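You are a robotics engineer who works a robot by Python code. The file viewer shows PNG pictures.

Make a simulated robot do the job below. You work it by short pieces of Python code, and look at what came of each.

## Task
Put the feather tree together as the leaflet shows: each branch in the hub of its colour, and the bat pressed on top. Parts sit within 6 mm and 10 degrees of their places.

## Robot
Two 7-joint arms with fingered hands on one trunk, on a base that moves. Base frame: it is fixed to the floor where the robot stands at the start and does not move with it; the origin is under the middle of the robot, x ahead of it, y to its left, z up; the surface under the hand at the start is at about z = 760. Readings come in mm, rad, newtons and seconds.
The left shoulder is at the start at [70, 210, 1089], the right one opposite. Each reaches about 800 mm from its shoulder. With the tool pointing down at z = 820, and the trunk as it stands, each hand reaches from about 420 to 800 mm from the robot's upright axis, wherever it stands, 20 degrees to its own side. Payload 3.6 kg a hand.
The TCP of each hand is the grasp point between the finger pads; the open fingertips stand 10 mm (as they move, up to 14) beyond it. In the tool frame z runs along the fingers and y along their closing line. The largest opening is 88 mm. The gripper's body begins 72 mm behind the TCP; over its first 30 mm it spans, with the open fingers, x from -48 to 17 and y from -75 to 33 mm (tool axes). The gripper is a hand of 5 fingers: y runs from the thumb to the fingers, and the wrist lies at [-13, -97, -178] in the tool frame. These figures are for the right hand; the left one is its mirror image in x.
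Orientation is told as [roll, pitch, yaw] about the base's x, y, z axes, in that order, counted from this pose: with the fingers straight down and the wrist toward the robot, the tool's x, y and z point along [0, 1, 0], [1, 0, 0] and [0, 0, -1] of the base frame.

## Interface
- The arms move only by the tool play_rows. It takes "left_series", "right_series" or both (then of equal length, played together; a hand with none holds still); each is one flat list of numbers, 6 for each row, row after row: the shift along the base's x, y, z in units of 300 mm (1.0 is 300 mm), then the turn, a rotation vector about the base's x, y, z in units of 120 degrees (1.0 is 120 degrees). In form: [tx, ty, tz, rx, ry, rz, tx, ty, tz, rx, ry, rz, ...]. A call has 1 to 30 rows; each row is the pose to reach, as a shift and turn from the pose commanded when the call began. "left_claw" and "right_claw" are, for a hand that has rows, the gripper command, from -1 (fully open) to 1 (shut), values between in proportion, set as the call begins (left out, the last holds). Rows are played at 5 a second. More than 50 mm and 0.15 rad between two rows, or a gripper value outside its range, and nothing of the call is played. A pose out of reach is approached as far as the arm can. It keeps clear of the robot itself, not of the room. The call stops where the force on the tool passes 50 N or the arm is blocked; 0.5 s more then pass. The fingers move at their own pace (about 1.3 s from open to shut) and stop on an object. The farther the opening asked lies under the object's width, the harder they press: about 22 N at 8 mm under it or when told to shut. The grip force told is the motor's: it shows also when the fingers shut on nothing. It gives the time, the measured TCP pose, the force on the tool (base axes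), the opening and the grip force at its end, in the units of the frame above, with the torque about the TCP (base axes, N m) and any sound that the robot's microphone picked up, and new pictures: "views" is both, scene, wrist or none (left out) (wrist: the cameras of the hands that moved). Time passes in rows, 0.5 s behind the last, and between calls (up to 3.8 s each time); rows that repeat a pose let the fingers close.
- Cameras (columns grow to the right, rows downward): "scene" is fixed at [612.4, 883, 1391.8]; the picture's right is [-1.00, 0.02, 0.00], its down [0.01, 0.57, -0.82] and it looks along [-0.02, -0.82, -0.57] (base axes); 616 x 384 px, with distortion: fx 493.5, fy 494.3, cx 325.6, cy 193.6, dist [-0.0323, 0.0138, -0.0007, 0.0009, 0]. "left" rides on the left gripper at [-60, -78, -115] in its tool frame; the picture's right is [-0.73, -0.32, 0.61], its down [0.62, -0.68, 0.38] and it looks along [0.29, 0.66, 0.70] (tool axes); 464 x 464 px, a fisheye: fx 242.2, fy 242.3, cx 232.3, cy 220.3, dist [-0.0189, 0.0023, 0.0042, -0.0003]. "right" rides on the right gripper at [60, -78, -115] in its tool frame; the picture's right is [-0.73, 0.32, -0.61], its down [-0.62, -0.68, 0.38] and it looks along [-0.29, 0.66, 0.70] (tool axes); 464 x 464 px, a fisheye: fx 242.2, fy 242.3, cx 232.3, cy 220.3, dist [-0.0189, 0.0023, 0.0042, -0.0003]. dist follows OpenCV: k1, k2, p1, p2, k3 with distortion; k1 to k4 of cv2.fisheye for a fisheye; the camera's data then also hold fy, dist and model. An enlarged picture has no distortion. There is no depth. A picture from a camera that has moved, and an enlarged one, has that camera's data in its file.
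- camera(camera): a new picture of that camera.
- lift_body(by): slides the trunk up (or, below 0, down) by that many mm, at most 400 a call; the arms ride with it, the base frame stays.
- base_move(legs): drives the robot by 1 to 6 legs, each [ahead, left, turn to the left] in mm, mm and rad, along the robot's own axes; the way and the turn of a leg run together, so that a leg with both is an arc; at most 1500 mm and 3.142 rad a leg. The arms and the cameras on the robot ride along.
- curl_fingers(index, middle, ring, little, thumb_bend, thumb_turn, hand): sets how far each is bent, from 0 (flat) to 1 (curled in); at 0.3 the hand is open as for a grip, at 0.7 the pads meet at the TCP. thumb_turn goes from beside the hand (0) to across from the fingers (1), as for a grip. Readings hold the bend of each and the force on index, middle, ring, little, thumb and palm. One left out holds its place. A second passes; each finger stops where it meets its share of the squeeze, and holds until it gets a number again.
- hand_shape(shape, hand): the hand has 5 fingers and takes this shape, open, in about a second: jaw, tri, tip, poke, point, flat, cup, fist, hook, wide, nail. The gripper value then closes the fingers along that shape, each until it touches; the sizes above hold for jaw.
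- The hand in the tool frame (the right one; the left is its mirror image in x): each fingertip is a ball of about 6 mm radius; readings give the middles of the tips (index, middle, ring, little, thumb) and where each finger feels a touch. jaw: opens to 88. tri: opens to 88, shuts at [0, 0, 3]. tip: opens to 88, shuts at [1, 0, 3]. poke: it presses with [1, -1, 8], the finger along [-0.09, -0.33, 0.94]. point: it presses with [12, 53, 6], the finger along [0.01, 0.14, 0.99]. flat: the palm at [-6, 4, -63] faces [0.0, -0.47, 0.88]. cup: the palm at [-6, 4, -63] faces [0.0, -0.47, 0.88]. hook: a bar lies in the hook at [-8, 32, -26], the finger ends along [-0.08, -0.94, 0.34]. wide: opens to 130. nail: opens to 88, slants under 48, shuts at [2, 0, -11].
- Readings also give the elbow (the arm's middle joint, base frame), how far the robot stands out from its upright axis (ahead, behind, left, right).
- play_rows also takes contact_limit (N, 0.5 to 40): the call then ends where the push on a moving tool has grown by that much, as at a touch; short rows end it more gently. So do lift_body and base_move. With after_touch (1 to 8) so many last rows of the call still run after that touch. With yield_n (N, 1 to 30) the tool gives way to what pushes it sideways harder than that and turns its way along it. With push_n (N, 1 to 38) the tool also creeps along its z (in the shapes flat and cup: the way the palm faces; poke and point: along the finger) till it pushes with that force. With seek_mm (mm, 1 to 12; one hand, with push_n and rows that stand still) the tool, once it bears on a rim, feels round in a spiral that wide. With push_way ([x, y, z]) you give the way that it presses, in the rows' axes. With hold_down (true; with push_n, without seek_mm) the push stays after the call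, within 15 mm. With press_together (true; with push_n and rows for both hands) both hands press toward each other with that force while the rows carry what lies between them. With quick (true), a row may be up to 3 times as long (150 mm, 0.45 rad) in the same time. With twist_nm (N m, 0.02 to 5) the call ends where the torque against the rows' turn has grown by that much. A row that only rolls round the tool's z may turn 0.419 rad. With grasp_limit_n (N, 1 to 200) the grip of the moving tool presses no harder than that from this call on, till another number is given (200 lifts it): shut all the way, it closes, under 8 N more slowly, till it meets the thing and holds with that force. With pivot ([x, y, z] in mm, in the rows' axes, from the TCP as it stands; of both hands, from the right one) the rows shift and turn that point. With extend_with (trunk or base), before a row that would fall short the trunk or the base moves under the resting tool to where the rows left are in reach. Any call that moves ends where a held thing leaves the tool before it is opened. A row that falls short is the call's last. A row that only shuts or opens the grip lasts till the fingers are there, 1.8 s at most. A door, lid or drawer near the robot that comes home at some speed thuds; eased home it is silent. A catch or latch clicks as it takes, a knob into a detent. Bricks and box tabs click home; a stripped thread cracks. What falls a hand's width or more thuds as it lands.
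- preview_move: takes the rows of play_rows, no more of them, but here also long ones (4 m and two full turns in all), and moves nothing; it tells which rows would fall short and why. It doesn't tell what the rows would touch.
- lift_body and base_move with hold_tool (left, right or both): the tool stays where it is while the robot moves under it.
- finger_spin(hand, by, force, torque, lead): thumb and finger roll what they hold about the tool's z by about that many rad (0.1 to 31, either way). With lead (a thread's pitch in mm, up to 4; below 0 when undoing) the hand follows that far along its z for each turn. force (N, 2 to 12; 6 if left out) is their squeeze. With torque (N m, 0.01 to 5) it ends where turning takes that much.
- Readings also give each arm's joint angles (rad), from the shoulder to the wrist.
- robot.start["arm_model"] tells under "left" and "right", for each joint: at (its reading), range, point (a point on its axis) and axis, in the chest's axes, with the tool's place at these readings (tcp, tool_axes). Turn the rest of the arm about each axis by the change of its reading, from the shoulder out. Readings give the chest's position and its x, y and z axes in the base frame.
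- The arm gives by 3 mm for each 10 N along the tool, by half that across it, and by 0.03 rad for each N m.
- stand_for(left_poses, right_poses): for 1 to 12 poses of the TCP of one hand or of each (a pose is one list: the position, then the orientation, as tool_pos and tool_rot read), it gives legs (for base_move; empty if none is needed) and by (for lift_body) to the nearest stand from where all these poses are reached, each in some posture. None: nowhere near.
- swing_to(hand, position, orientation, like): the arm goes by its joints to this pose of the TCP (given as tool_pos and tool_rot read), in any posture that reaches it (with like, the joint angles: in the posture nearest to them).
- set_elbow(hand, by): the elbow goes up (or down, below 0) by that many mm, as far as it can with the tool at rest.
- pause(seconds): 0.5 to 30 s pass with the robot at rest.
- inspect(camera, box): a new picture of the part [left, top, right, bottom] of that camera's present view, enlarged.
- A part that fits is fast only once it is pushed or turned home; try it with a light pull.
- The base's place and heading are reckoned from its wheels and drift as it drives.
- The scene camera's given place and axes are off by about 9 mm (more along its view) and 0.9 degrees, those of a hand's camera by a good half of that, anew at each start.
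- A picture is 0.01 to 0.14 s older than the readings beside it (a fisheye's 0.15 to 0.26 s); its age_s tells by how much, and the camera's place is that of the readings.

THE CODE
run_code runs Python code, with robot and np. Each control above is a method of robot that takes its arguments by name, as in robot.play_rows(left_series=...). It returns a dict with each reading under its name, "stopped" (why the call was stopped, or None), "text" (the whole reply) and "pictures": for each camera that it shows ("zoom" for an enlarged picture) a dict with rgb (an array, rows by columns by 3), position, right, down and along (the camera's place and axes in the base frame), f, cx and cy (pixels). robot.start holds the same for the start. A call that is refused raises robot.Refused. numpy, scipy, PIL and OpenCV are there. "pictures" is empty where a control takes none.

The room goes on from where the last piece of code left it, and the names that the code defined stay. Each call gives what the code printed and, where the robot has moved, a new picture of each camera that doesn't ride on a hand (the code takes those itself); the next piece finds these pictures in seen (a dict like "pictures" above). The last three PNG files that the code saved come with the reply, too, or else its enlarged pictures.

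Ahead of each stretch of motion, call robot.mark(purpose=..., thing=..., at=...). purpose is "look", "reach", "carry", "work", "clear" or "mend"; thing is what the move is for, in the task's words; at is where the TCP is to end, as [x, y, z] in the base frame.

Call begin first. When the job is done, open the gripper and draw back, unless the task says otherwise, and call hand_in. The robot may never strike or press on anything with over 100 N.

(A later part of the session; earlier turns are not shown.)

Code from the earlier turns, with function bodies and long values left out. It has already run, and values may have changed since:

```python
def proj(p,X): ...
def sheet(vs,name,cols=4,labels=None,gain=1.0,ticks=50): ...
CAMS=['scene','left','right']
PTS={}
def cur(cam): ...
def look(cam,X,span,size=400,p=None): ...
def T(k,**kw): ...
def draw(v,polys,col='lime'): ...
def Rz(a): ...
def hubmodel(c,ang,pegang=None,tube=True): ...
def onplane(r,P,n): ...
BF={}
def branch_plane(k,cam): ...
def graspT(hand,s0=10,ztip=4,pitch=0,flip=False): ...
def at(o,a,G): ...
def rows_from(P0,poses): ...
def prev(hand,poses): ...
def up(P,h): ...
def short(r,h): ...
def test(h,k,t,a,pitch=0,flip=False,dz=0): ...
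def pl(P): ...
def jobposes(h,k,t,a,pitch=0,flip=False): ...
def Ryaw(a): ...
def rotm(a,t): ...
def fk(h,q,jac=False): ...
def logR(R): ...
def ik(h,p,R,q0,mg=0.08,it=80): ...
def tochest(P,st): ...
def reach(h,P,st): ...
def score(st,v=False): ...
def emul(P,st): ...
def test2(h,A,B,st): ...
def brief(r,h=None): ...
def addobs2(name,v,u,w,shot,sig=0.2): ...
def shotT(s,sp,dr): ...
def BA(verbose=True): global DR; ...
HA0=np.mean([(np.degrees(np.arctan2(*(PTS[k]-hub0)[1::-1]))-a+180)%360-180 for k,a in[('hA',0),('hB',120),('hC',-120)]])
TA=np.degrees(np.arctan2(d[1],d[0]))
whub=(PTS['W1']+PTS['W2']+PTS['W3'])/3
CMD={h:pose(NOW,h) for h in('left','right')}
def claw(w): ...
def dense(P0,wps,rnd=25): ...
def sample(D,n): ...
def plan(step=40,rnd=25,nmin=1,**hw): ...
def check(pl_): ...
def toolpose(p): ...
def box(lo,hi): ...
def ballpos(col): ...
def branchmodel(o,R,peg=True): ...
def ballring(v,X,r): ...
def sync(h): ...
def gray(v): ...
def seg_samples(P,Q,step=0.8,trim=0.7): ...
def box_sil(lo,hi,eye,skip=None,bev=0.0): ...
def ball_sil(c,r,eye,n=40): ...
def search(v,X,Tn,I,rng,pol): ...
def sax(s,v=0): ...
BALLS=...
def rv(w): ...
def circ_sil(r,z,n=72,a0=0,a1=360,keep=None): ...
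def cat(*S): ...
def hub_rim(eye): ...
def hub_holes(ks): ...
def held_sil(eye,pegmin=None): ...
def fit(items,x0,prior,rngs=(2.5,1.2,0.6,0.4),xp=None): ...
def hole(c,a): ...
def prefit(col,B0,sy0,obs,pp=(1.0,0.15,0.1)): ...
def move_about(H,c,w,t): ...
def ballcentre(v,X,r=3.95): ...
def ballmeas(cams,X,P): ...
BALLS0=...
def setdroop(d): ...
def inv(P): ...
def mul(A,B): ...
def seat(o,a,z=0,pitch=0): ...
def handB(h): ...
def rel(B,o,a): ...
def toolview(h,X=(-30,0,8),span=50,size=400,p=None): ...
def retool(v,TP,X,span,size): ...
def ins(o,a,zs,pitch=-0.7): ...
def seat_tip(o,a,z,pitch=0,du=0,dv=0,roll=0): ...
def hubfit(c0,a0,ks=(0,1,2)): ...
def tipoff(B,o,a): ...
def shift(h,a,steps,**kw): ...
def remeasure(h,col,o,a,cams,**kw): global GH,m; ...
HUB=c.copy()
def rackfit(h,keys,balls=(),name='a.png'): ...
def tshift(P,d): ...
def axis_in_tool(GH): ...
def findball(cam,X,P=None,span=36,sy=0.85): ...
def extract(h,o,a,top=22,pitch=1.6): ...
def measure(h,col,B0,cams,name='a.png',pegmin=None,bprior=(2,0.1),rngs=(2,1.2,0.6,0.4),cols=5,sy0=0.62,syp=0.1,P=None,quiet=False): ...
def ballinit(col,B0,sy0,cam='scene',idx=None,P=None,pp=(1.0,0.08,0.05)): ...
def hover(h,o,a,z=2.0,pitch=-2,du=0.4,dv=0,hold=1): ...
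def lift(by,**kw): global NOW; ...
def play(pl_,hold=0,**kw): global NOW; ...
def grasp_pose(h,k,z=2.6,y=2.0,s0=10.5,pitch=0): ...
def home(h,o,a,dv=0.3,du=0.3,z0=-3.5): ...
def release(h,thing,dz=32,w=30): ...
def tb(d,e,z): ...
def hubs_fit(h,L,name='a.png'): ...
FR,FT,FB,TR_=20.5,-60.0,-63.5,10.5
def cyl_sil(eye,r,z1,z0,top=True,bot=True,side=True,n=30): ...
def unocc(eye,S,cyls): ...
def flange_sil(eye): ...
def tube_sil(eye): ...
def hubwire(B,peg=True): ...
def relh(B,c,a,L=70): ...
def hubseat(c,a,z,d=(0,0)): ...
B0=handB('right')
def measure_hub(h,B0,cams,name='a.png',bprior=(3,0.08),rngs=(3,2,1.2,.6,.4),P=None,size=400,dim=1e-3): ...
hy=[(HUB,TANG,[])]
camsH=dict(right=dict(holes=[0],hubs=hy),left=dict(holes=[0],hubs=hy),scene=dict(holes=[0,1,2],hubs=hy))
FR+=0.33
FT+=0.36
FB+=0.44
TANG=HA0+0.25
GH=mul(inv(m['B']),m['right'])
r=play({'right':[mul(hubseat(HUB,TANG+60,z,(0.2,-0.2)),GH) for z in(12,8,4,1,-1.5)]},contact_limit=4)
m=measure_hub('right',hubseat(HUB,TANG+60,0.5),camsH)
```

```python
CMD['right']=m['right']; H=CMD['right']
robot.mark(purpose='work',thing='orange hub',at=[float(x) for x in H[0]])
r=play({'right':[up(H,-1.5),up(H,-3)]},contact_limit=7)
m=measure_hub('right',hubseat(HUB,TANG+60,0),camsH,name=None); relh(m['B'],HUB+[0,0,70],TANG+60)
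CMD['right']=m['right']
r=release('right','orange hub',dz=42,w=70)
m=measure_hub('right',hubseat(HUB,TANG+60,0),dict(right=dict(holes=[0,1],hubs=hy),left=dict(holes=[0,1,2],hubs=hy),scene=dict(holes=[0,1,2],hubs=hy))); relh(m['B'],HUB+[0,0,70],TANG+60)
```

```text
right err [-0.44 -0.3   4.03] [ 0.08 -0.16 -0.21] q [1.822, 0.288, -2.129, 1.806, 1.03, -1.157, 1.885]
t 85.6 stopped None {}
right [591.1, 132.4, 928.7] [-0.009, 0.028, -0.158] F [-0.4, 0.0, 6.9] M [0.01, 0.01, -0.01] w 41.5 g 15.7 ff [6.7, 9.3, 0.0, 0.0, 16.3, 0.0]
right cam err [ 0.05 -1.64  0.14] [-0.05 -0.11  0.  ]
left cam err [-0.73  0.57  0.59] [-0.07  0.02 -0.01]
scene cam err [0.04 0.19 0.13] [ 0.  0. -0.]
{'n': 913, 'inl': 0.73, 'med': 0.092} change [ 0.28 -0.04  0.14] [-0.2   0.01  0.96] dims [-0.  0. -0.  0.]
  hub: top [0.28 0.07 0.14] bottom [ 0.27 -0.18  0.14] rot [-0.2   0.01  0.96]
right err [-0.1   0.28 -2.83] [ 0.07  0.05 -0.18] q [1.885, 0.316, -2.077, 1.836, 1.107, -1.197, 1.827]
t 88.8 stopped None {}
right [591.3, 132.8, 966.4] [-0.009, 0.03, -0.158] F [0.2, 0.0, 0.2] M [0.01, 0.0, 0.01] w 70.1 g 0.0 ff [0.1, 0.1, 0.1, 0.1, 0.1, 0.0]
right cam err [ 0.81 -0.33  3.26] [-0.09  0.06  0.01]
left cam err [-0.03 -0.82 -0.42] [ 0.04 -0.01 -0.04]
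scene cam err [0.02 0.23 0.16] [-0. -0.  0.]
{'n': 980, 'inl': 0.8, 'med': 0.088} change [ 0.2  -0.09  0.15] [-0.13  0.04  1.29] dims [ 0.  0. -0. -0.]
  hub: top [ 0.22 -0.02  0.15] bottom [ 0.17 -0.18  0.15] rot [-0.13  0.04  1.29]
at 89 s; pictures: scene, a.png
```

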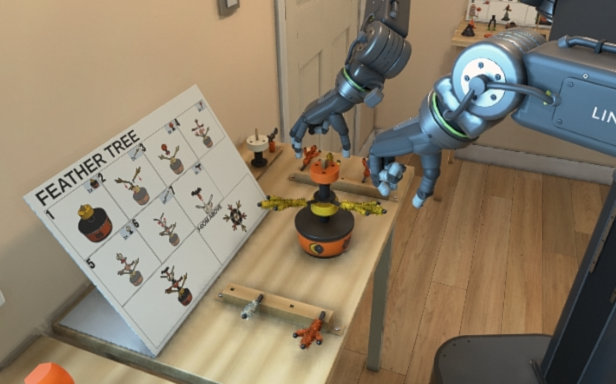

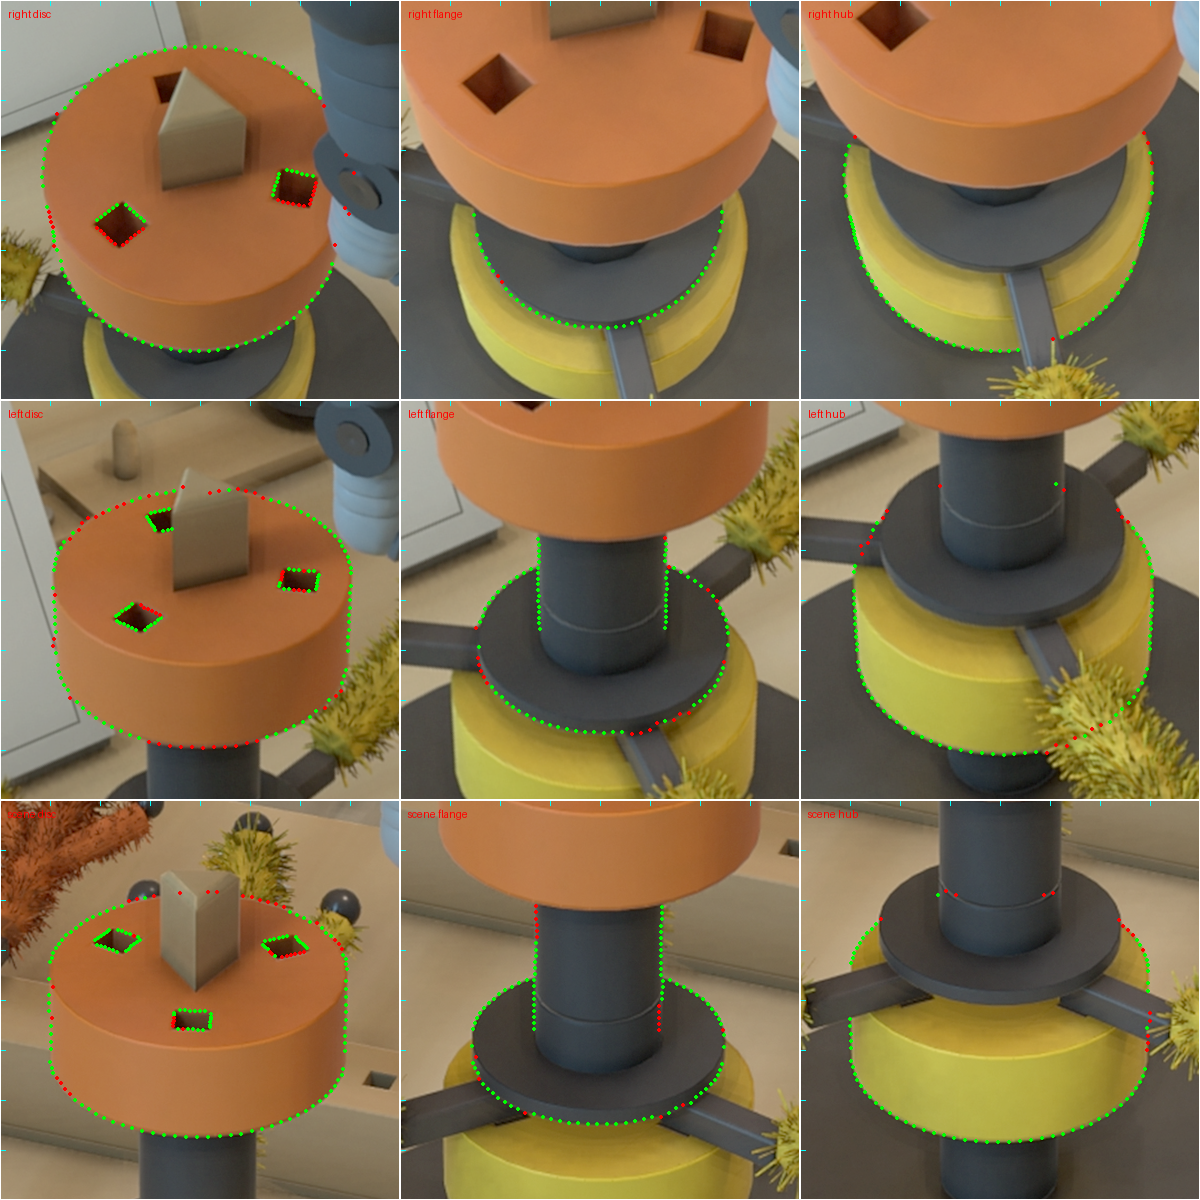

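```python
HUB1=HUB+[0.2,0.15,70.25]; ANG1=TANG+61.2
def caps_pts(a,b,r,n=None):
    a=np.array(a,float);b=np.array(b,float); n=n or max(2,int(np.linalg.norm(b-a)/6)+1); return [np.append(a+(b-a)*t,r) for t in np.linspace(0,1,n)]
def hand_spheres(h,w=28):
    y=w/2+6; S={}
    S['fing']=sum([caps_pts((x,y,3),(x,y+12,-12),7)+caps_pts((x,y+12,-12),(x,y*.5+26,-35),8)+caps_pts((x,y*.5+26,-35),(x,27,-62),9) for x in(7,-7)],[])
    S['thumb']=caps_pts((0,-y,2),(0,-y-10,-12),7)+caps_pts((0,-y-10,-12),(0,-y*.5-26,-42),10)+caps_pts((0,-y*.5-26,-42),(0,-35,-75),14)
    S['curl']=[np.array([-27,10,-47,23.])]
    S['palm']=caps_pts((-14,10,-76),(-14,-45,-112),32)+[np.array([-13,-55,-124,44.]),np.array([-13,-97,-178,54.])]
    S['cam']=[np.array([66,-91,-129,24.]),np.array([60,-78,-115,10.])]
    return {k:np.array(v)*([1,1,1,1] if h=='right' else [-1,1,1,1]) for k,v in S.items()}
def branch_spheres(col,B):
    b=BALLS0[col]; S=caps_pts((0,0,3),(20,0,3),4)+caps_pts(sax(0),b[0],7)+caps_pts((0,0,0),(0,0,-14),4)
    for t in b[1:]: S+=caps_pts(sax(30 if col=='y' else 18),t,5)
    S=np.array(S); S[:,:3]=B[0]+S[:,:3]@B[1].T; return S
def hub_spheres(c,pin=18):
    S=[np.append(c+Rz(a)@[17,0,-9],9.5) for a in range(0,360,30)]+caps_pts(c+[0,0,-60],c+[0,0,-10],11)+caps_pts(c,c+[0,0,pin-5],6)+[np.append(c+Rz(a)@[17,0,-62],4) for a in range(0,360,20)]
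    return np.array(S)
WORLD={}
for i in range(3): a_=TANG+120*i; WORLD['Y%d'%i]=branch_spheres('y',(hole(HUB,a_),Rz(a_)))
WORLD['hub0']=hub_spheres(HUB); WORLD['hub1']=hub_spheres(HUB1)
WORLD['pot']=np.array([np.append([HUB[0],HUB[1],z]+Rz(a)@[42,0,0],16) for a in range(0,360,20) for z in(790,812)])
for k in['Lo','Lw','Rw1','Rw2','Ro1','Ro2']: WORLD[k]=branch_spheres(k[1],(BF[k][0],Rz(BF[k][1])))
WORLD['whub']=hub_spheres(whub,30)
BAT=(PTS['eye1']+PTS['eye2'])/2+Rz(TA)@[0.6,0,0]
WORLD['bat']=np.array(caps_pts(BAT+Rz(TA)@[0,-30,6],BAT+Rz(TA)@[0,30,6],10)+caps_pts(BAT-[0,0,35],BAT,8))
LA=PTS['leafTR']; lex=(PTS['leafTL']-LA)/np.linalg.norm(PTS['leafTL']-LA); d=PTS['leafBR']-LA; ley=d-lex*(d@lex); LH=np.linalg.norm(ley)+7; ley/=np.linalg.norm(ley)
def clear(h,poses,w=28,skip=(),held=None,top=4):
    HS=hand_spheres(h,w); res={}
    for i,(p,R) in enumerate(poses):
        parts={k:np.c_[p+S[:,:3]@R.T,S[:,3]] for k,S in HS.items()}
        if held is not None: parts['held']=held(mul((p,R),inv(GH)))
        for k,S in parts.items():
            for n,Wd in WORLD.items():
                if n in skip: continue
                dd=(np.linalg.norm(S[:,None,:3]-Wd[None,:,:3],axis=2)-S[:,None,3]-Wd[None,:,3]).min()
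                if dd<res.get((k,n),(1e9,))[0]: res[k,n]=(dd,i)
            q=S[:,:3]-LA; c=LA+np.clip(q@lex,0,422)[:,None]*lex+np.clip(q@ley,0,LH)[:,None]*ley; dd=(np.linalg.norm(S[:,:3]-c,axis=1)-S[:,3]).min()
            if dd<res.get((k,'leaf'),(1e9,))[0]: res[k,'leaf']=(dd,i)
    return [(k,round(float(v[0])),v[1]) for k,v in sorted(res.items(),key=lambda kv:kv[1][0])[:top]]
for h,k in[('right','Ro1'),('right','Ro2'),('right','Rw2'),('right','Rw1'),('left','Lo'),('left','Lw')]:
    for pt in(-15,0,15):
        A=grasp_pose(h,k,pitch=pt); print(k,pt,clear(h,[up(A,z) for z in(0,20,40,60,90,120)],skip=[k],top=3))
```

```text
Ro1 -15 [(('thumb', 'Rw1'), 0, 0), (('curl', 'Rw1'), 37, 0), (('palm', 'Rw1'), 47, 0)]
Ro1 0 [(('thumb', 'Rw1'), 6, 0), (('curl', 'Rw1'), 46, 0), (('fing', 'Rw1'), 54, 0)]
Ro1 15 [(('thumb', 'Rw1'), 15, 0), (('fing', 'Rw2'), 48, 0), (('fing', 'Rw1'), 54, 0)]
Ro2 -15 [(('thumb', 'Rw2'), 0, 0), (('cam', 'Y2'), 6, 1), (('curl', 'Rw2'), 37, 0)]
Ro2 0 [(('cam', 'Y2'), -6, 0), (('thumb', 'Rw2'), 6, 0), (('curl', 'Rw2'), 46, 0)]
Ro2 15 [(('thumb', 'Rw2'), 15, 0), (('cam', 'Y2'), 25, 0), (('fing', 'whub'), 43, 0)]
Rw2 -15 [(('fing', 'Ro2'), 16, 0), (('curl', 'Ro2'), 33, 0), (('cam', 'Y2'), 38, 0)]
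Rw2 0 [(('fing', 'Ro2'), 10, 0), (('cam', 'Y2'), 16, 0), (('curl', 'Ro2'), 26, 0)]
Rw2 15 [(('fing', 'Ro2'), 3, 0), (('cam', 'Y2'), 7, 0), (('curl', 'Ro2'), 19, 0)]
Rw1 -15 [(('fing', 'Ro1'), 16, 0), (('curl', 'Ro1'), 33, 0), (('thumb', 'Ro1'), 52, 1)]
Rw1 0 [(('fing', 'Ro1'), 10, 0), (('curl', 'Ro1'), 26, 0), (('palm', 'Ro1'), 47, 0)]
Rw1 15 [(('fing', 'Ro1'), 4, 0), (('curl', 'Ro1'), 19, 0), (('palm', 'Ro1'), 38, 0)]
Lo -15 [(('fing', 'Lw'), 73, 0), (('curl', 'Lw'), 95, 0), (('cam', 'Y1'), 101, 1)]
Lo 0 [(('fing', 'Lw'), 66, 0), (('cam', 'Y1'), 81, 0), (('curl', 'Lw'), 83, 0)]
Lo 15 [(('fing', 'Lw'), 57, 0), (('cam', 'Y1'), 70, 0), (('curl', 'Lw'), 70, 0)]
Lw -15 [(('thumb', 'Lo'), 46, 0), (('palm', 'Lo'), 59, 0), (('cam', 'Y1'), 69, 0)]
Lw 0 [(('thumb', 'Lo'), 57, 0), (('cam', 'Y1'), 72, 0), (('fing', 'leaf'), 80, 0)]
Lw 15 [(('thumb', 'Lo'), 63, 0), (('cam', 'Y0'), 67, 0), (('fing', 'leaf'), 74, 0)]
at 89 s; pictures: none, as the robot has not moved
```

```python
def prevjob(h,k,c,a,pitch,dz=0):
    A=grasp_pose(h,k,pitch=pitch); G=mul(inv((BF[k][0],Rz(BF[k][1]))),A); o=hole(c,a)
    L=[up(A,70),A,up(A,-4),up(A,60),mul(seat_tip(o,a,25,-5),G),mul(seat_tip(o,a,0,-6),G),mul(seat_tip(o,a,-22,-6),G),mul(seat_tip(o,a,-22,0),G)]
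    r=robot.preview_move(**{h+'_series':rows_from(CMD[h],[up(P,-dz) for P in L])}); tx=r['text'].split('\n')[0]
    return 'ok' if tx.startswith('every') else tx.split('fall short: ')[1][:170]
for k,a_ in[('Ro1',ANG1+120),('Ro2',ANG1+120),('Ro1',ANG1-120),('Ro2',ANG1-120)]:
    for pt in(0,8,18):
        for dz in(0,60): print(k,round(a_),pt,dz,prevjob('right',k,HUB1,a_,pt,dz))
```

```text
Ro1 205 0 0 ok
Ro1 205 0 60 ok
Ro1 205 8 0 ok
Ro1 205 8 60 ok
Ro1 205 18 0 ok
Ro1 205 18 60 ok
Ro2 205 0 0 ok
Ro2 205 0 60 ok
Ro2 205 8 0 ok
Ro2 205 8 60 ok
Ro2 205 18 0 ok
Ro2 205 18 60 ok
Ro1 -35 0 0 ok
Ro1 -35 0 60 ok
Ro1 -35 8 0 ok
Ro1 -35 8 60 ok
Ro1 -35 18 0 ok
Ro1 -35 18 60 ok
Ro2 -35 0 0 ok
Ro2 -35 0 60 ok
Ro2 -35 8 0 ok
Ro2 -35 8 60 ok
Ro2 -35 18 0 ok
Ro2 -35 18 60 ok
at 89 s; pictures: scene
```

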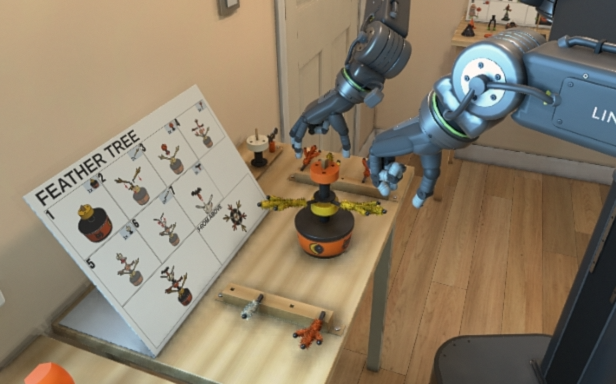

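```python
k='Ro1'; o,a=BF[k]; A=grasp_pose('right',k,z=2.8,y=2.0,s0=10,pitch=8); H=CMD['right']
p=plan(right=[(H[0]+[-12,-25,20],H[1]),up(A,105),up(A,14)],step=42); check(p); print(clear('right',p['right'],w=50,skip=[k]))
robot.mark(purpose='reach',thing='orange branch',at=[float(x) for x in A[0]])
r=play(p,hold=2,right_claw=claw(27)); print(r['right_fingertips'])
TT=rackfit('right',['Ro1','Rw2','Rw1','Ro2'],[('Rw1',0),('Ro1',2),('Ro1',0)])
```

```text
{'right': 12} ['every row is in reach']
[(('thumb', 'Rw1'), 12, 11), (('fing', 'hub1'), 28, 0), (('thumb', 'hub1'), 31, 0), (('fing', 'Y2'), 33, 5)]
right err [ 0.65 -0.43 -2.62] [0.22 0.22 0.16] q [1.684, 0.691, -2.445, 2.072, 0.752, -1.23, 2.03]
t 91.9 stopped None {}
right [484.1, -76.9, 808.0] [-0.227, 0.141, -0.398] F [-0.6, -0.3, -0.2] M [0.06, -0.01, -0.01] w 28.4 g 0.0 ff [0.0, 0.1, 0.1, 0.1, 0.1, 0.0]
[[7.0, 18.2, 2.8], [-6.9, 19.7, 3.3], [-20.0, -5.9, -46.8], [-29.8, -6.4, -51.7], [0.0, -19.8, 2.0]]
fit [0.97 0.71 0.56] [0.07 0.05 0.08] {'n': 183, 'inl': 0.78, 'med': 0.095} true-cmd [-0.01 -0.73 -3.83]
at 92 s; pictures: scene, a.png, w.png
```

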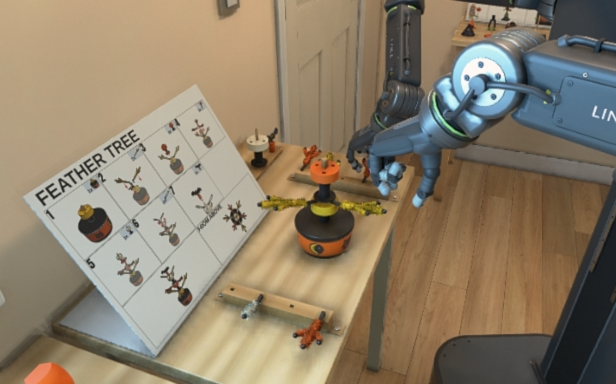

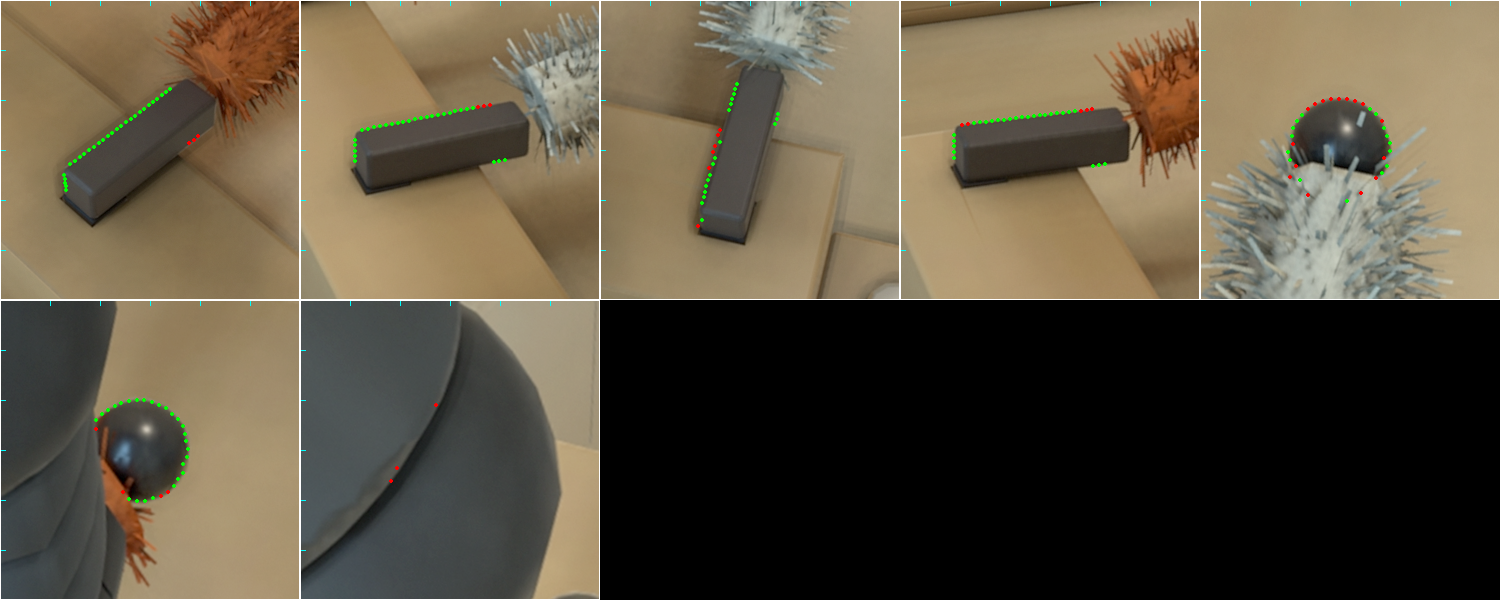

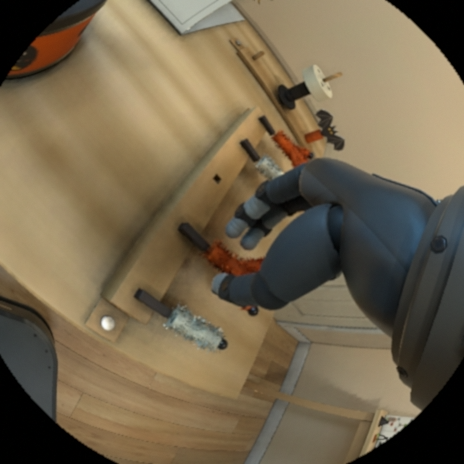

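```python
CMD['right']=TT
r=play({'right':[up(A,6),up(A,2),A]},hold=1)
TT=rackfit('right',['Ro1','Rw2','Rw1','Ro2'],[('Rw1',0),('Ro1',2)],name=None); e=A[1].T@(TT[0]-A[0]); print('in tool axes',e)
if np.abs(e).max()<2:
    CMD['right']=TT
    r=play({'right':[tshift(A,(0,-0.4,0)),tshift(A,(0,-0.4,0.3))]},hold=3,right_claw=1,grasp_limit_n=7.5); print(r['right_fingertips'],r['right_touch'],r.get('right_mean force'))
    GH=mul(inv((o,Rz(a))),CMD['right'])
    cams=dict(right=dict(rack=['Rw2','Ro2','Rw1'],rballs=[('Rw1',0)],balls=[2]),scene=dict(balls=[]))
    remeasure('right','o',o,a,cams,pegmin=0,sy0=0.9,B0=(o,Rz(a)@rv(np.radians([0,0,-3]))),rngs=(3,2,1.2,.6,.4),bprior=(0.5,0.05),cols=4); axis_in_tool(GH)
```

```text
right err [-0.25 -0.03  1.38] [ 0.17 -0.2  -0.31] q [1.651, 0.679, -2.442, 2.054, 0.728, -1.234, 2.054]
t 92.9 stopped None {}
right [483.2, -76.5, 798.0] [-0.225, 0.134, -0.406] F [0.5, 0.1, 0.1] M [0.03, 0.01, 0.0] w 28.4 g 0.1 ff [0.0, 0.0, 0.1, 0.1, 0.1, 0.1]
fit [ 1.07  0.49 -1.63] [ 0.01 -0.08  0.06] {'n': 175, 'inl': 0.77, 'med': 0.1} true-cmd [-0.52  0.39  1.36]
in tool axes [-0.14 -0.81 -1.27]
right err [0.18 0.66 1.51] [ 0.17 -0.2  -0.31] q [1.646, 0.677, -2.44, 2.047, 0.726, -1.23, 2.054]
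t 94.4 stopped None {}
right [483.2, -75.7, 797.9] [-0.225, 0.134, -0.406] F [-0.2, -0.7, 0.2] M [-0.02, -0.02, 0.01] w 9.7 g 7.5 ff [4.1, 2.8, 0.0, 0.0, 6.4, 0.0]
[[7.6, 9.2, 2.9], [-7.4, 8.2, 3.0], [-20.5, -5.7, -49.5], [-30.4, -6.8, -55.5], [-0.6, -12.3, 2.4]] [[7.7, 4.9, 2.9], [-6.6, 3.6, 1.8], None, None, [0.2, -8.0, 1.6]] [0.48, -0.16, 0.07]
Traceback (most recent call last):
  File "code97", line 10, in <module>
    remeasure('right','o',o,a,cams,pegmin=0,sy0=0.9,B0=(o,Rz(a)@rv(np.radians([0,0,-3]))),rngs=(3,2,1.2,.6,.4),bprior=(0.5,0.05),cols=4); axis_in_tool(GH)
    ~~~~~~~~~^^^^^^^^^^^^^^^^^^^^^^^^^^^^^^^^^^^^^^^^^^^^^^^^^^^^^^^^^^^^^^^^^^^^^^^^^^^^^^^^^^^^^^^^^^^^^^^^^^^^^^^^^^^^^^^^^^^^^^^^^^^
  File "code53", line 7, in remeasure
    kw.setdefault('pegmin',-11); kw.setdefault('sy0',m['sy']); kw.setdefault('rngs',(3,2,1.2,.8,.6,.4)); kw.setdefault('cols',6); B0=kw.pop('B0',None) or handB(h)
                                                     ~^^^^^^
KeyError: 'sy'
at 94 s; pictures: scene, w.png
```

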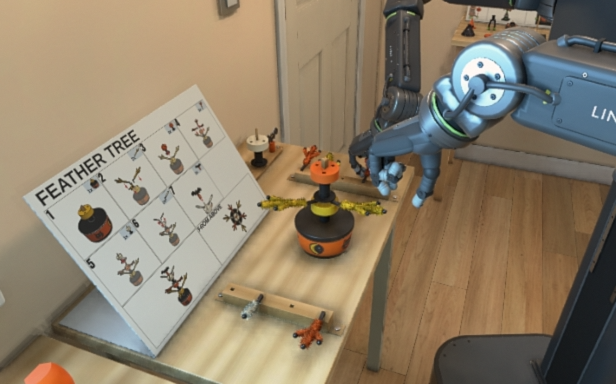

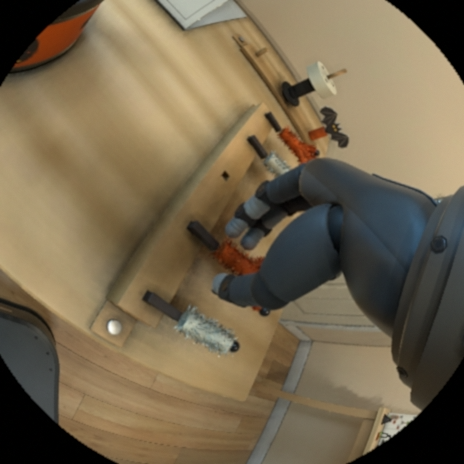

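```python
m['sy']=0.9
cams=dict(right=dict(rack=['Rw2','Ro2','Rw1'],rballs=[('Rw1',0)],balls=[2]),scene=dict(balls=[]),left=dict(rack=['Ro2']))
remeasure('right','o',o,a,cams,pegmin=0,sy0=0.9,B0=(o,Rz(a)@rv(np.radians([0,0,-3]))),rngs=(3,2,1.2,.6,.4),bprior=(0.5,0.05),cols=5); axis_in_tool(GH)
```

```text
right cam err [ 1.2  -0.49  0.26] [0.05 0.04 0.05]
scene cam err [ 0.01 -0.08  0.06] [-0.  0.  0.]
left cam err [-0.44  0.16 -0.54] [ 0.01 -0.02 -0.06]
{'n': 268, 'inl': 0.76, 'med': 0.058} branch change [-0.15  0.21 -0.23] [3.12 4.39 0.84] sy 1.064 hub turn -0.0
  seat: origin [-0.22 -0.69  0.07] peg tip [ -0.57  -2.15 -15.86] rot [-5.25  1.19 -2.16]
hand [ 0.19  0.88 -1.39] [-0.11 -0.23 -0.13]
slip [ 0.21  1.73 -0.88] [ 5.51 -1.19  2.03] hand in branch [29.32 -0.3  10.6 ]
stem axis in tool [8.04 0.46 1.71] [-9.03  0.26  1.8 ]
at 94 s; pictures: a.png
```

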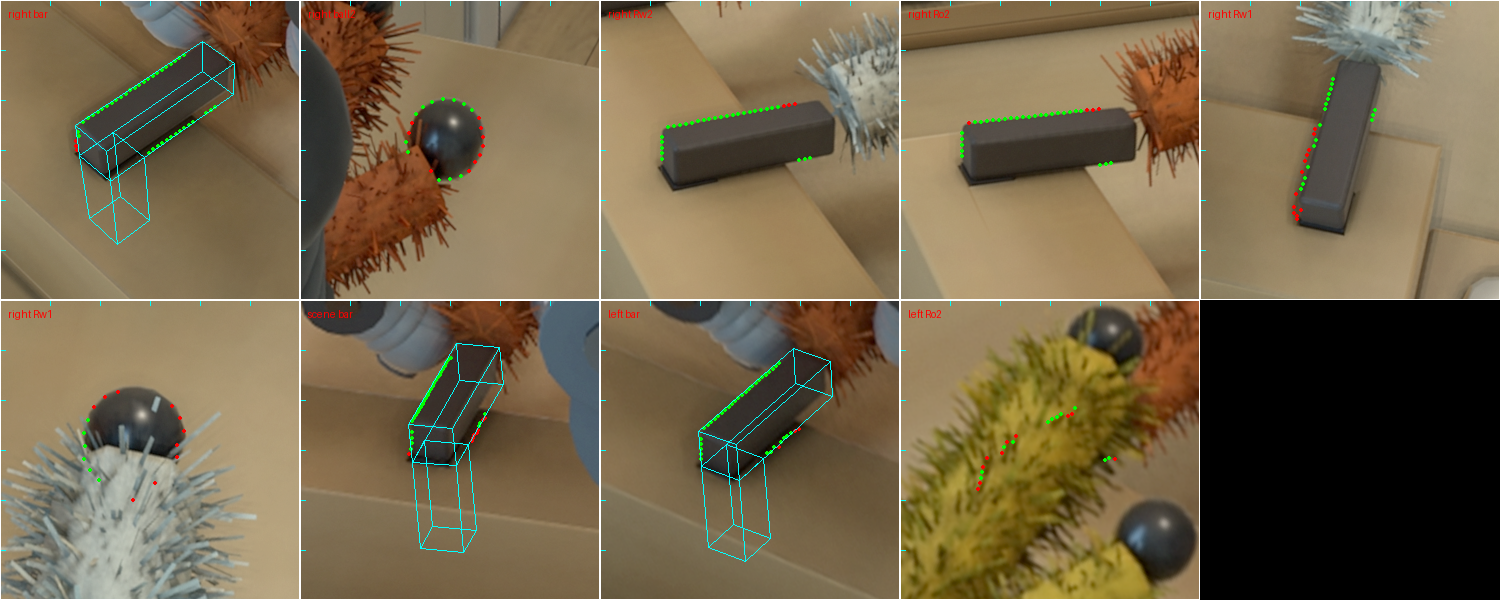

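```python
noshadow=lambda X:(X[:,2]>1)|(X[:,0]>14.5)
cams=dict(right=dict(rack=['Rw2','Ro2','Rw1'],balls=[2],keep=noshadow),scene=dict(keep=noshadow))
remeasure('right','o',o,a,cams,pegmin=0,sy0=0.88,syp=0.02,B0=(o,Rz(a)@rv(np.radians([0,0,-3]))),rngs=(3,2,1.2,.6,.4),bprior=(0.4,0.03),cols=6); axis_in_tool(GH)
```

```text
right cam err [ 1.28 -0.24  0.15] [ 0.04  0.   -0.07]
scene cam err [-0.04 -0.28  0.16] [-0.  0.  0.]
{'n': 175, 'inl': 0.87, 'med': 0.059} branch change [-0.12 -0.18  0.51] [-2.31 -0.42 -0.87] sy 0.898 hub turn 0.0
  seat: origin [0.33 0.25 0.01] peg tip [  0.9    0.58 -15.97] rot [ 1.28 -1.97 -3.87]
hand [0.27 0.02 0.1 ] [0.   0.04 0.12]
slip [ 0.27  1.13 -1.42] [-6.64  2.93  1.9 ] hand in branch [29.59  0.83  9.18]
stem axis in tool [ 7.96 -0.17  0.76] [-9.04 -1.47  0.06]
at 94 s; pictures: a.png
```

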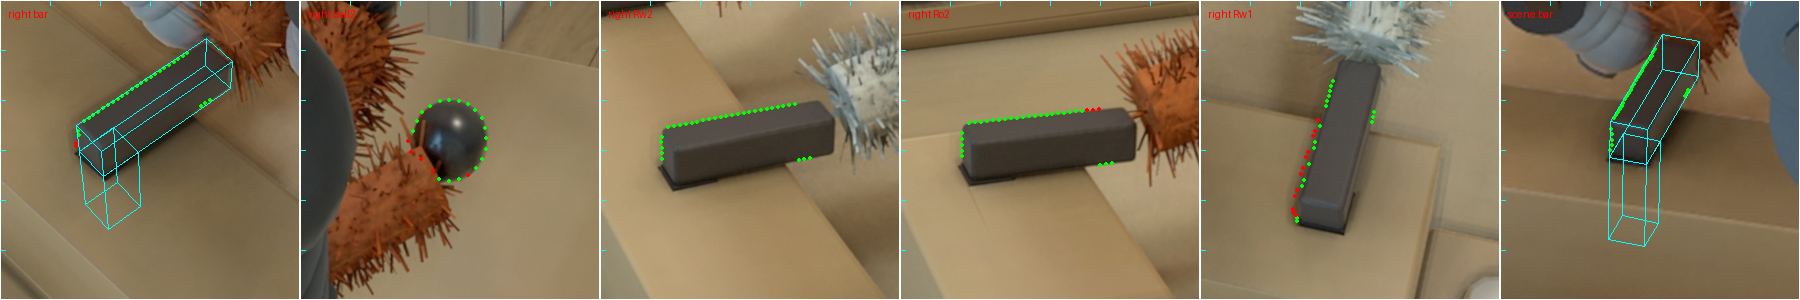

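```python
aT=ANG1+120; oT=hole(HUB1,aT)
robot.mark(purpose='carry',thing='orange branch',at=[float(x) for x in mul(seat(oT,aT),GH)[0]])
r=extract('right',o,a,pitch=0.8); print(r['right_fingertips'],r['right_touch'])
cams=dict(right=dict(rack=['Rw2','Ro2','Rw1'],balls=[2]),scene=dict(),left=dict())
remeasure('right','o',o,a,cams,pegmin=-12,sy0=0.72,rngs=(4,3,2,1.2,.6,.4),bprior=(1.5,0.05),cols=4); axis_in_tool(GH)
```

```text
right err [0.31 1.26 2.83] [0.11 0.22 0.04] q [1.632, 0.819, -2.33, 2.105, 0.702, -1.223, 1.88]
t 96.1 stopped None {}
right [485.7, -76.9, 818.5] [-0.18, 0.158, -0.326] F [0.4, 0.2, -0.3] M [-0.02, 0.01, 0.01] w 9.3 g 7.2 ff [3.0, 2.3, 0.0, 0.0, 5.4, 0.1]
[[5.9, 7.4, 3.0], [-8.0, 7.8, 1.5], [-21.3, -3.5, -54.8], [-31.6, -5.3, -58.7], [-0.7, -11.2, 1.4]] [[6.0, 3.5, 2.1], [-8.7, 3.9, 2.0], None, None, [-1.3, -6.7, 2.5]]
right cam err [1.09 0.48 0.25] [ 0.   -0.13 -0.06]
scene cam err [ 0.23 -0.55  0.32] [0. 0. 0.]
left cam err [-0.16  0.24 -0.93] [ 0.04 -0.02 -0.  ]
{'n': 323, 'inl': 0.93, 'med': 0.049} branch change [-0.72 -0.05  0.97] [0.93 1.38 1.5 ] sy 0.727 hub turn 0.0
  seat: origin [ 0.52 -1.13 23.07] peg tip [ 0.2  -1.59  7.08] rot [-1.64  1.17  1.49]
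hand [-0.45 -0.99  1.01] [0.08 0.38 0.26]
slip [-0.8  -0.87  0.13] [ 1.26 -0.43 -1.23] hand in branch [28.79 -0.04  9.31]
stem axis in tool [7.16 0.48 0.9 ] [-9.88 -0.36  0.27]
at 96 s; pictures: scene, a.png
```

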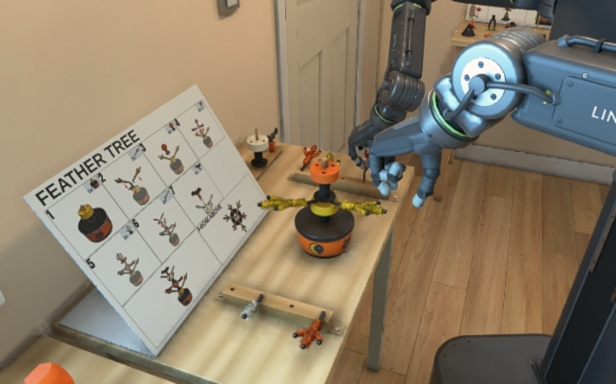

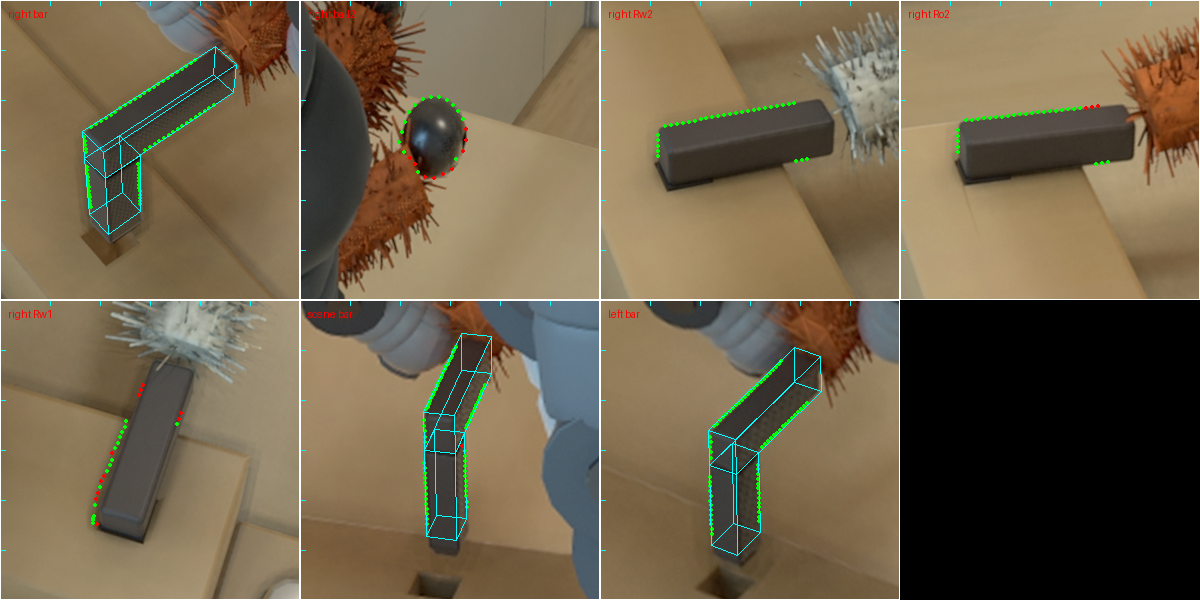

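```python
def carry_plan(h,col,o,a,first=(0,0,80),mid=None,z=4.5,dv=0.3,skip=()):
    Ht=mul(seat_tip(o,a,z,-2,0.4,dv),GH); H=CMD[h]
    w=[(H[0]+first,H[1])]+(mid or [])+[(Ht[0]+Rz(a)@[8,0,26],Ht[1]),Ht]
    p=plan(step=42,**{h:w}); tail=[mul(seat_tip(o,a,zz,pt,0.4,dv),GH) for zz,pt in[(0,-4),(-10,-4),(-20,-4)]]
    check({h:p[h]+tail}); print(clear(h,p[h][1:],w=8,skip=skip,held=lambda B:branch_spheres(col,B),top=5)); return p
del WORLD['Ro1']
p=carry_plan('right','o',oT,aT,first=(0,15,105))
```

```text
{'right': 15} ['every row is in reach']
[(('held', 'hub1'), 2, 10), (('fing', 'hub1'), 25, 10), (('thumb', 'hub1'), 33, 10), (('held', 'Y2'), 44, 4), (('held', 'hub0'), 56, 10)]
at 96 s; pictures: scene
```

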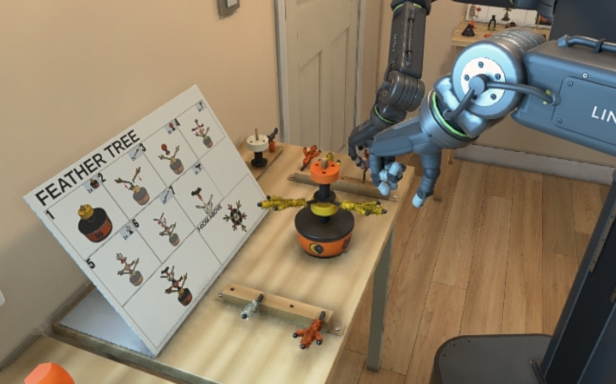

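```python
r=play(p,hold=3,right_claw=1,grasp_limit_n=8.5); print(r['right_fingertips'],r['right_touch'])
B0=handB('right')
def overview(o,B0,c1,ang,col):
    vs=[look(c,o+[0,0,10],70,450) for c in CAMS]; vs=[draw(v,branchmodel(*B0)+hubmodel(c1,ang,tube=False)) for v in vs]
    v2=[]
    for c in CAMS:
        try: v=look(c,B0[0]+B0[1]@[50,0,10],150,450); v['marks']=[(proj(v,B0[0]+B0[1]@(b*[1,.65,1]))[0],'red') for b in BALLS[col]]
        except Exception: v=dict(rgb=np.zeros((450,450,3),np.uint8))
        v2.append(v)
    sheet(vs+v2,'b.png',cols=3,gain=1.4); return v2
v2=overview(oT,B0,HUB1,ANG1,'o')
```

```text
right err [0.2  0.94 1.67] [ 0.22 -0.35 -0.2 ] q [2.061, -0.037, -2.349, 1.522, 1.972, -1.407, 2.26]
t 99.2 stopped None {}
right [547.1, 114.1, 967.1] [-0.231, 0.134, -1.124] F [0.2, 0.6, 0.1] M [-0.01, 0.0, 0.0] w 5.8 g 8.4 ff [3.6, 3.3, 0.1, 0.0, 6.8, 0.0]
[[7.1, 6.8, 3.2], [-6.7, 7.0, 3.2], [-21.3, -3.5, -54.8], [-31.6, -5.3, -58.7], [-0.8, -10.3, 1.2]] [[7.2, 3.3, 2.6], [-7.3, 3.1, 1.6], None, None, [-0.4, -5.9, 1.2]]
at 99 s; pictures: scene, b.png
```

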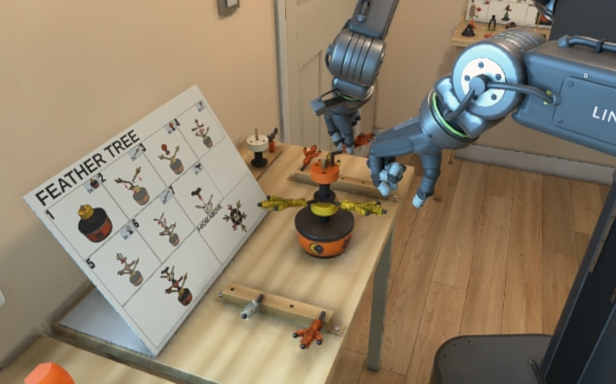

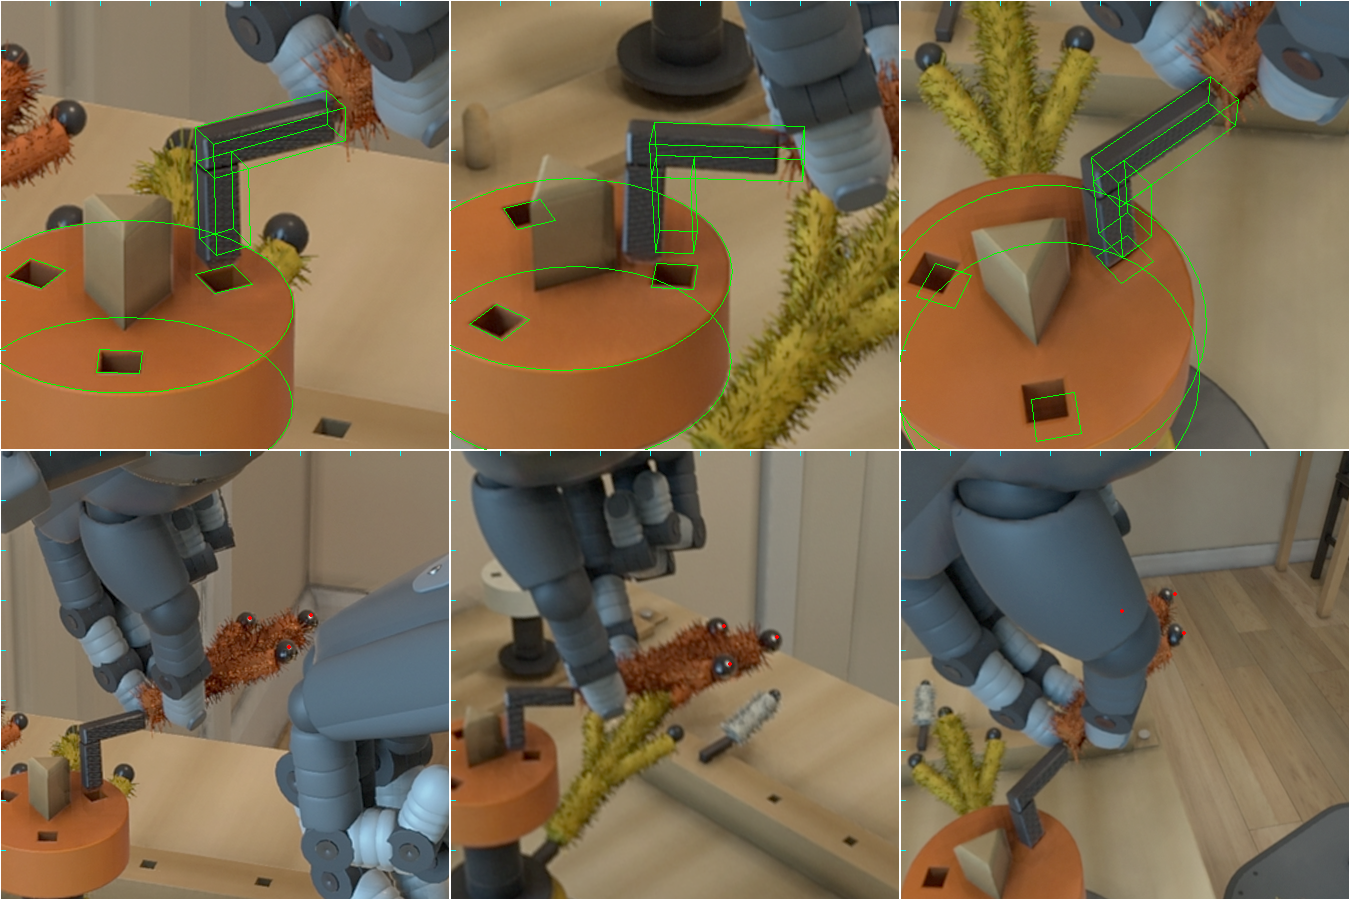

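```python
def ballinit2(col,B0,sy0,spec,pp=(3,0.06,0.03),P=None):
    obs=[]
    for cam,idx in spec.items():
        p_=cur(cam)
        for i in idx:
            v,uv,s=findball(cam,B0[0]+B0[1]@(BALLS[col][i]*[1,sy0,1]),p_,span=24)
            if s>0.3: obs.append((v,uv,BALLS[col][i]))
            else: print(cam,'ball',i,'not found',round(s,2))
    return prefit(col,B0,sy0,obs,pp)
vS,vL=[look(c,oT+[0,0,10],70,450) for c in ['scene','left']]
bo=BALLS['o']
Bi,syi=prefit('o',B0,0.63,[(vS,(217,160),[0,0,0]),(vL,(195,160),[0,0,0]),(v2[0],(306,168),bo[0]),(v2[0],(246,171),bo[1]),(v2[0],(286,203),bo[2]),(v2[1],(319,190),bo[0]),(v2[1],(267,177),bo[1]),(v2[1],(273,218),bo[2])],(4,.08,.05)); rel(Bi,oT,aT)
h1=(HUB1,ANG1,[0,2])
camsT=dict(right=dict(hub=h1),left=dict(hub=h1,balls=[0,1,2]),scene=dict(hub=h1,balls=[0,1,2]))
remeasure('right','o',oT,aT,camsT,pegmin=-12,sy0=syi,B0=Bi,cols=6,rngs=(4,3,2,1.2,.6,.4)); axis_in_tool(GH)
```

```text
prefit cost 8.7 sy 0.632
  seat: origin [-3.76 -4.06 24.14] peg tip [-4.02 -3.21  8.16] rot [3.07 0.88 2.68]
right cam err [ 1.37 -2.69  0.58] [0.09 0.09 0.06]
left cam err [0.33 0.45 0.68] [0.   0.12 0.02]
scene cam err [-0.11 -0.06 -0.  ] [-0. -0. -0.]
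{'n': 796, 'inl': 0.77, 'med': 0.084} branch change [-0.11 -1.02 -0.85] [ 5.28  2.7  -1.72] sy 0.685 hub turn -0.07
  seat: origin [-3.23 -3.02 23.27] peg tip [-3.43 -3.82  7.3 ] rot [-2.84  0.75  0.91]
hand [-1.33 -1.52 -0.12] [ 0.03 -0.24 -0.03]
slip [ 1.32  0.94 -1.44] [ 2.91 -2.52 -0.99] hand in branch [30.1   0.9   7.87]
stem axis in tool [ 8.15 -0.85 -1.03] [-8.92 -1.12 -0.96]
at 99 s; pictures: a.png
```

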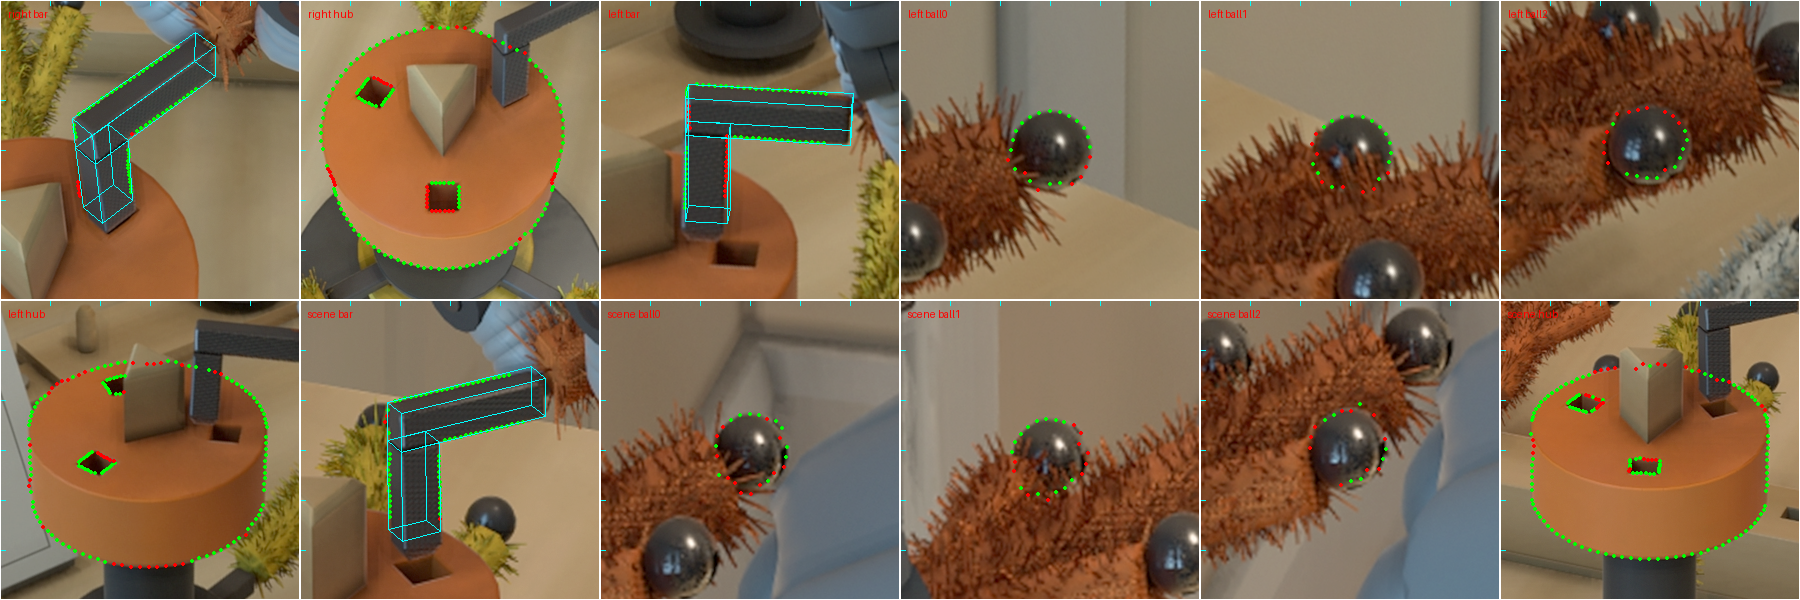

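```python
def hover(h,o,a,z=2.2,pitch=-2,du=0.4,dv=0.3,hold=2):
    Ht=mul(seat_tip(o,a,z,pitch,du,dv),GH); p=plan(step=7,**{h:[Ht]}); check({h:p[h]+[up(Ht,-10),up(Ht,-22)]}); return play(p,hold=hold)
r=hover('right',oT,aT)
camsT=dict(right=dict(hub=h1),left=dict(hub=h1,balls=[0]),scene=dict(hub=h1,balls=[0]))
remeasure('right','o',oT,aT,camsT,pegmin=-11,cols=4); axis_in_tool(GH)
```

```text
{'right': 7} ['every row is in reach']
right err [ 0.54 -0.53  1.47] [ 0.04 -0.21 -0.26] q [2.079, -0.124, -2.436, 1.473, 2.058, -1.405, 2.224]
t 100.7 stopped None {}
right [546.6, 111.2, 963.2] [-0.279, 0.081, -1.146] F [0.1, 0.3, 0.9] M [0.01, 0.0, 0.01] w 5.8 g 8.7 ff [3.4, 3.2, 0.0, 0.0, 6.6, 0.0]
right cam err [ 0.52 -1.48  0.25] [ 0.01 -0.02 -0.02]
left cam err [ 0.57 -0.04 -0.01] [0.   0.04 0.02]
scene cam err [-0.06  0.02  0.09] [-0.  0.  0.]
{'n': 702, 'inl': 0.78, 'med': 0.078} branch change [ 0.45 -0.5  -0.96] [ 1.25  0.68 -0.05] sy 0.668 hub turn -0.07
  seat: origin [-0.35  0.87 17.21] peg tip [0.23 0.47 1.22] rot [-1.42 -2.09 -0.03]
hand [-0.25  0.62 -0.58] [-0.15 -0.04 -0.05]
slip [-0.03 -0.15  0.39] [ 1.57  0.06 -0.05] hand in branch [30.07  0.75  8.26]
stem axis in tool [ 8.21 -0.71 -0.67] [-8.86 -0.86 -0.63]
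at 101 s; pictures: scene, a.png
```

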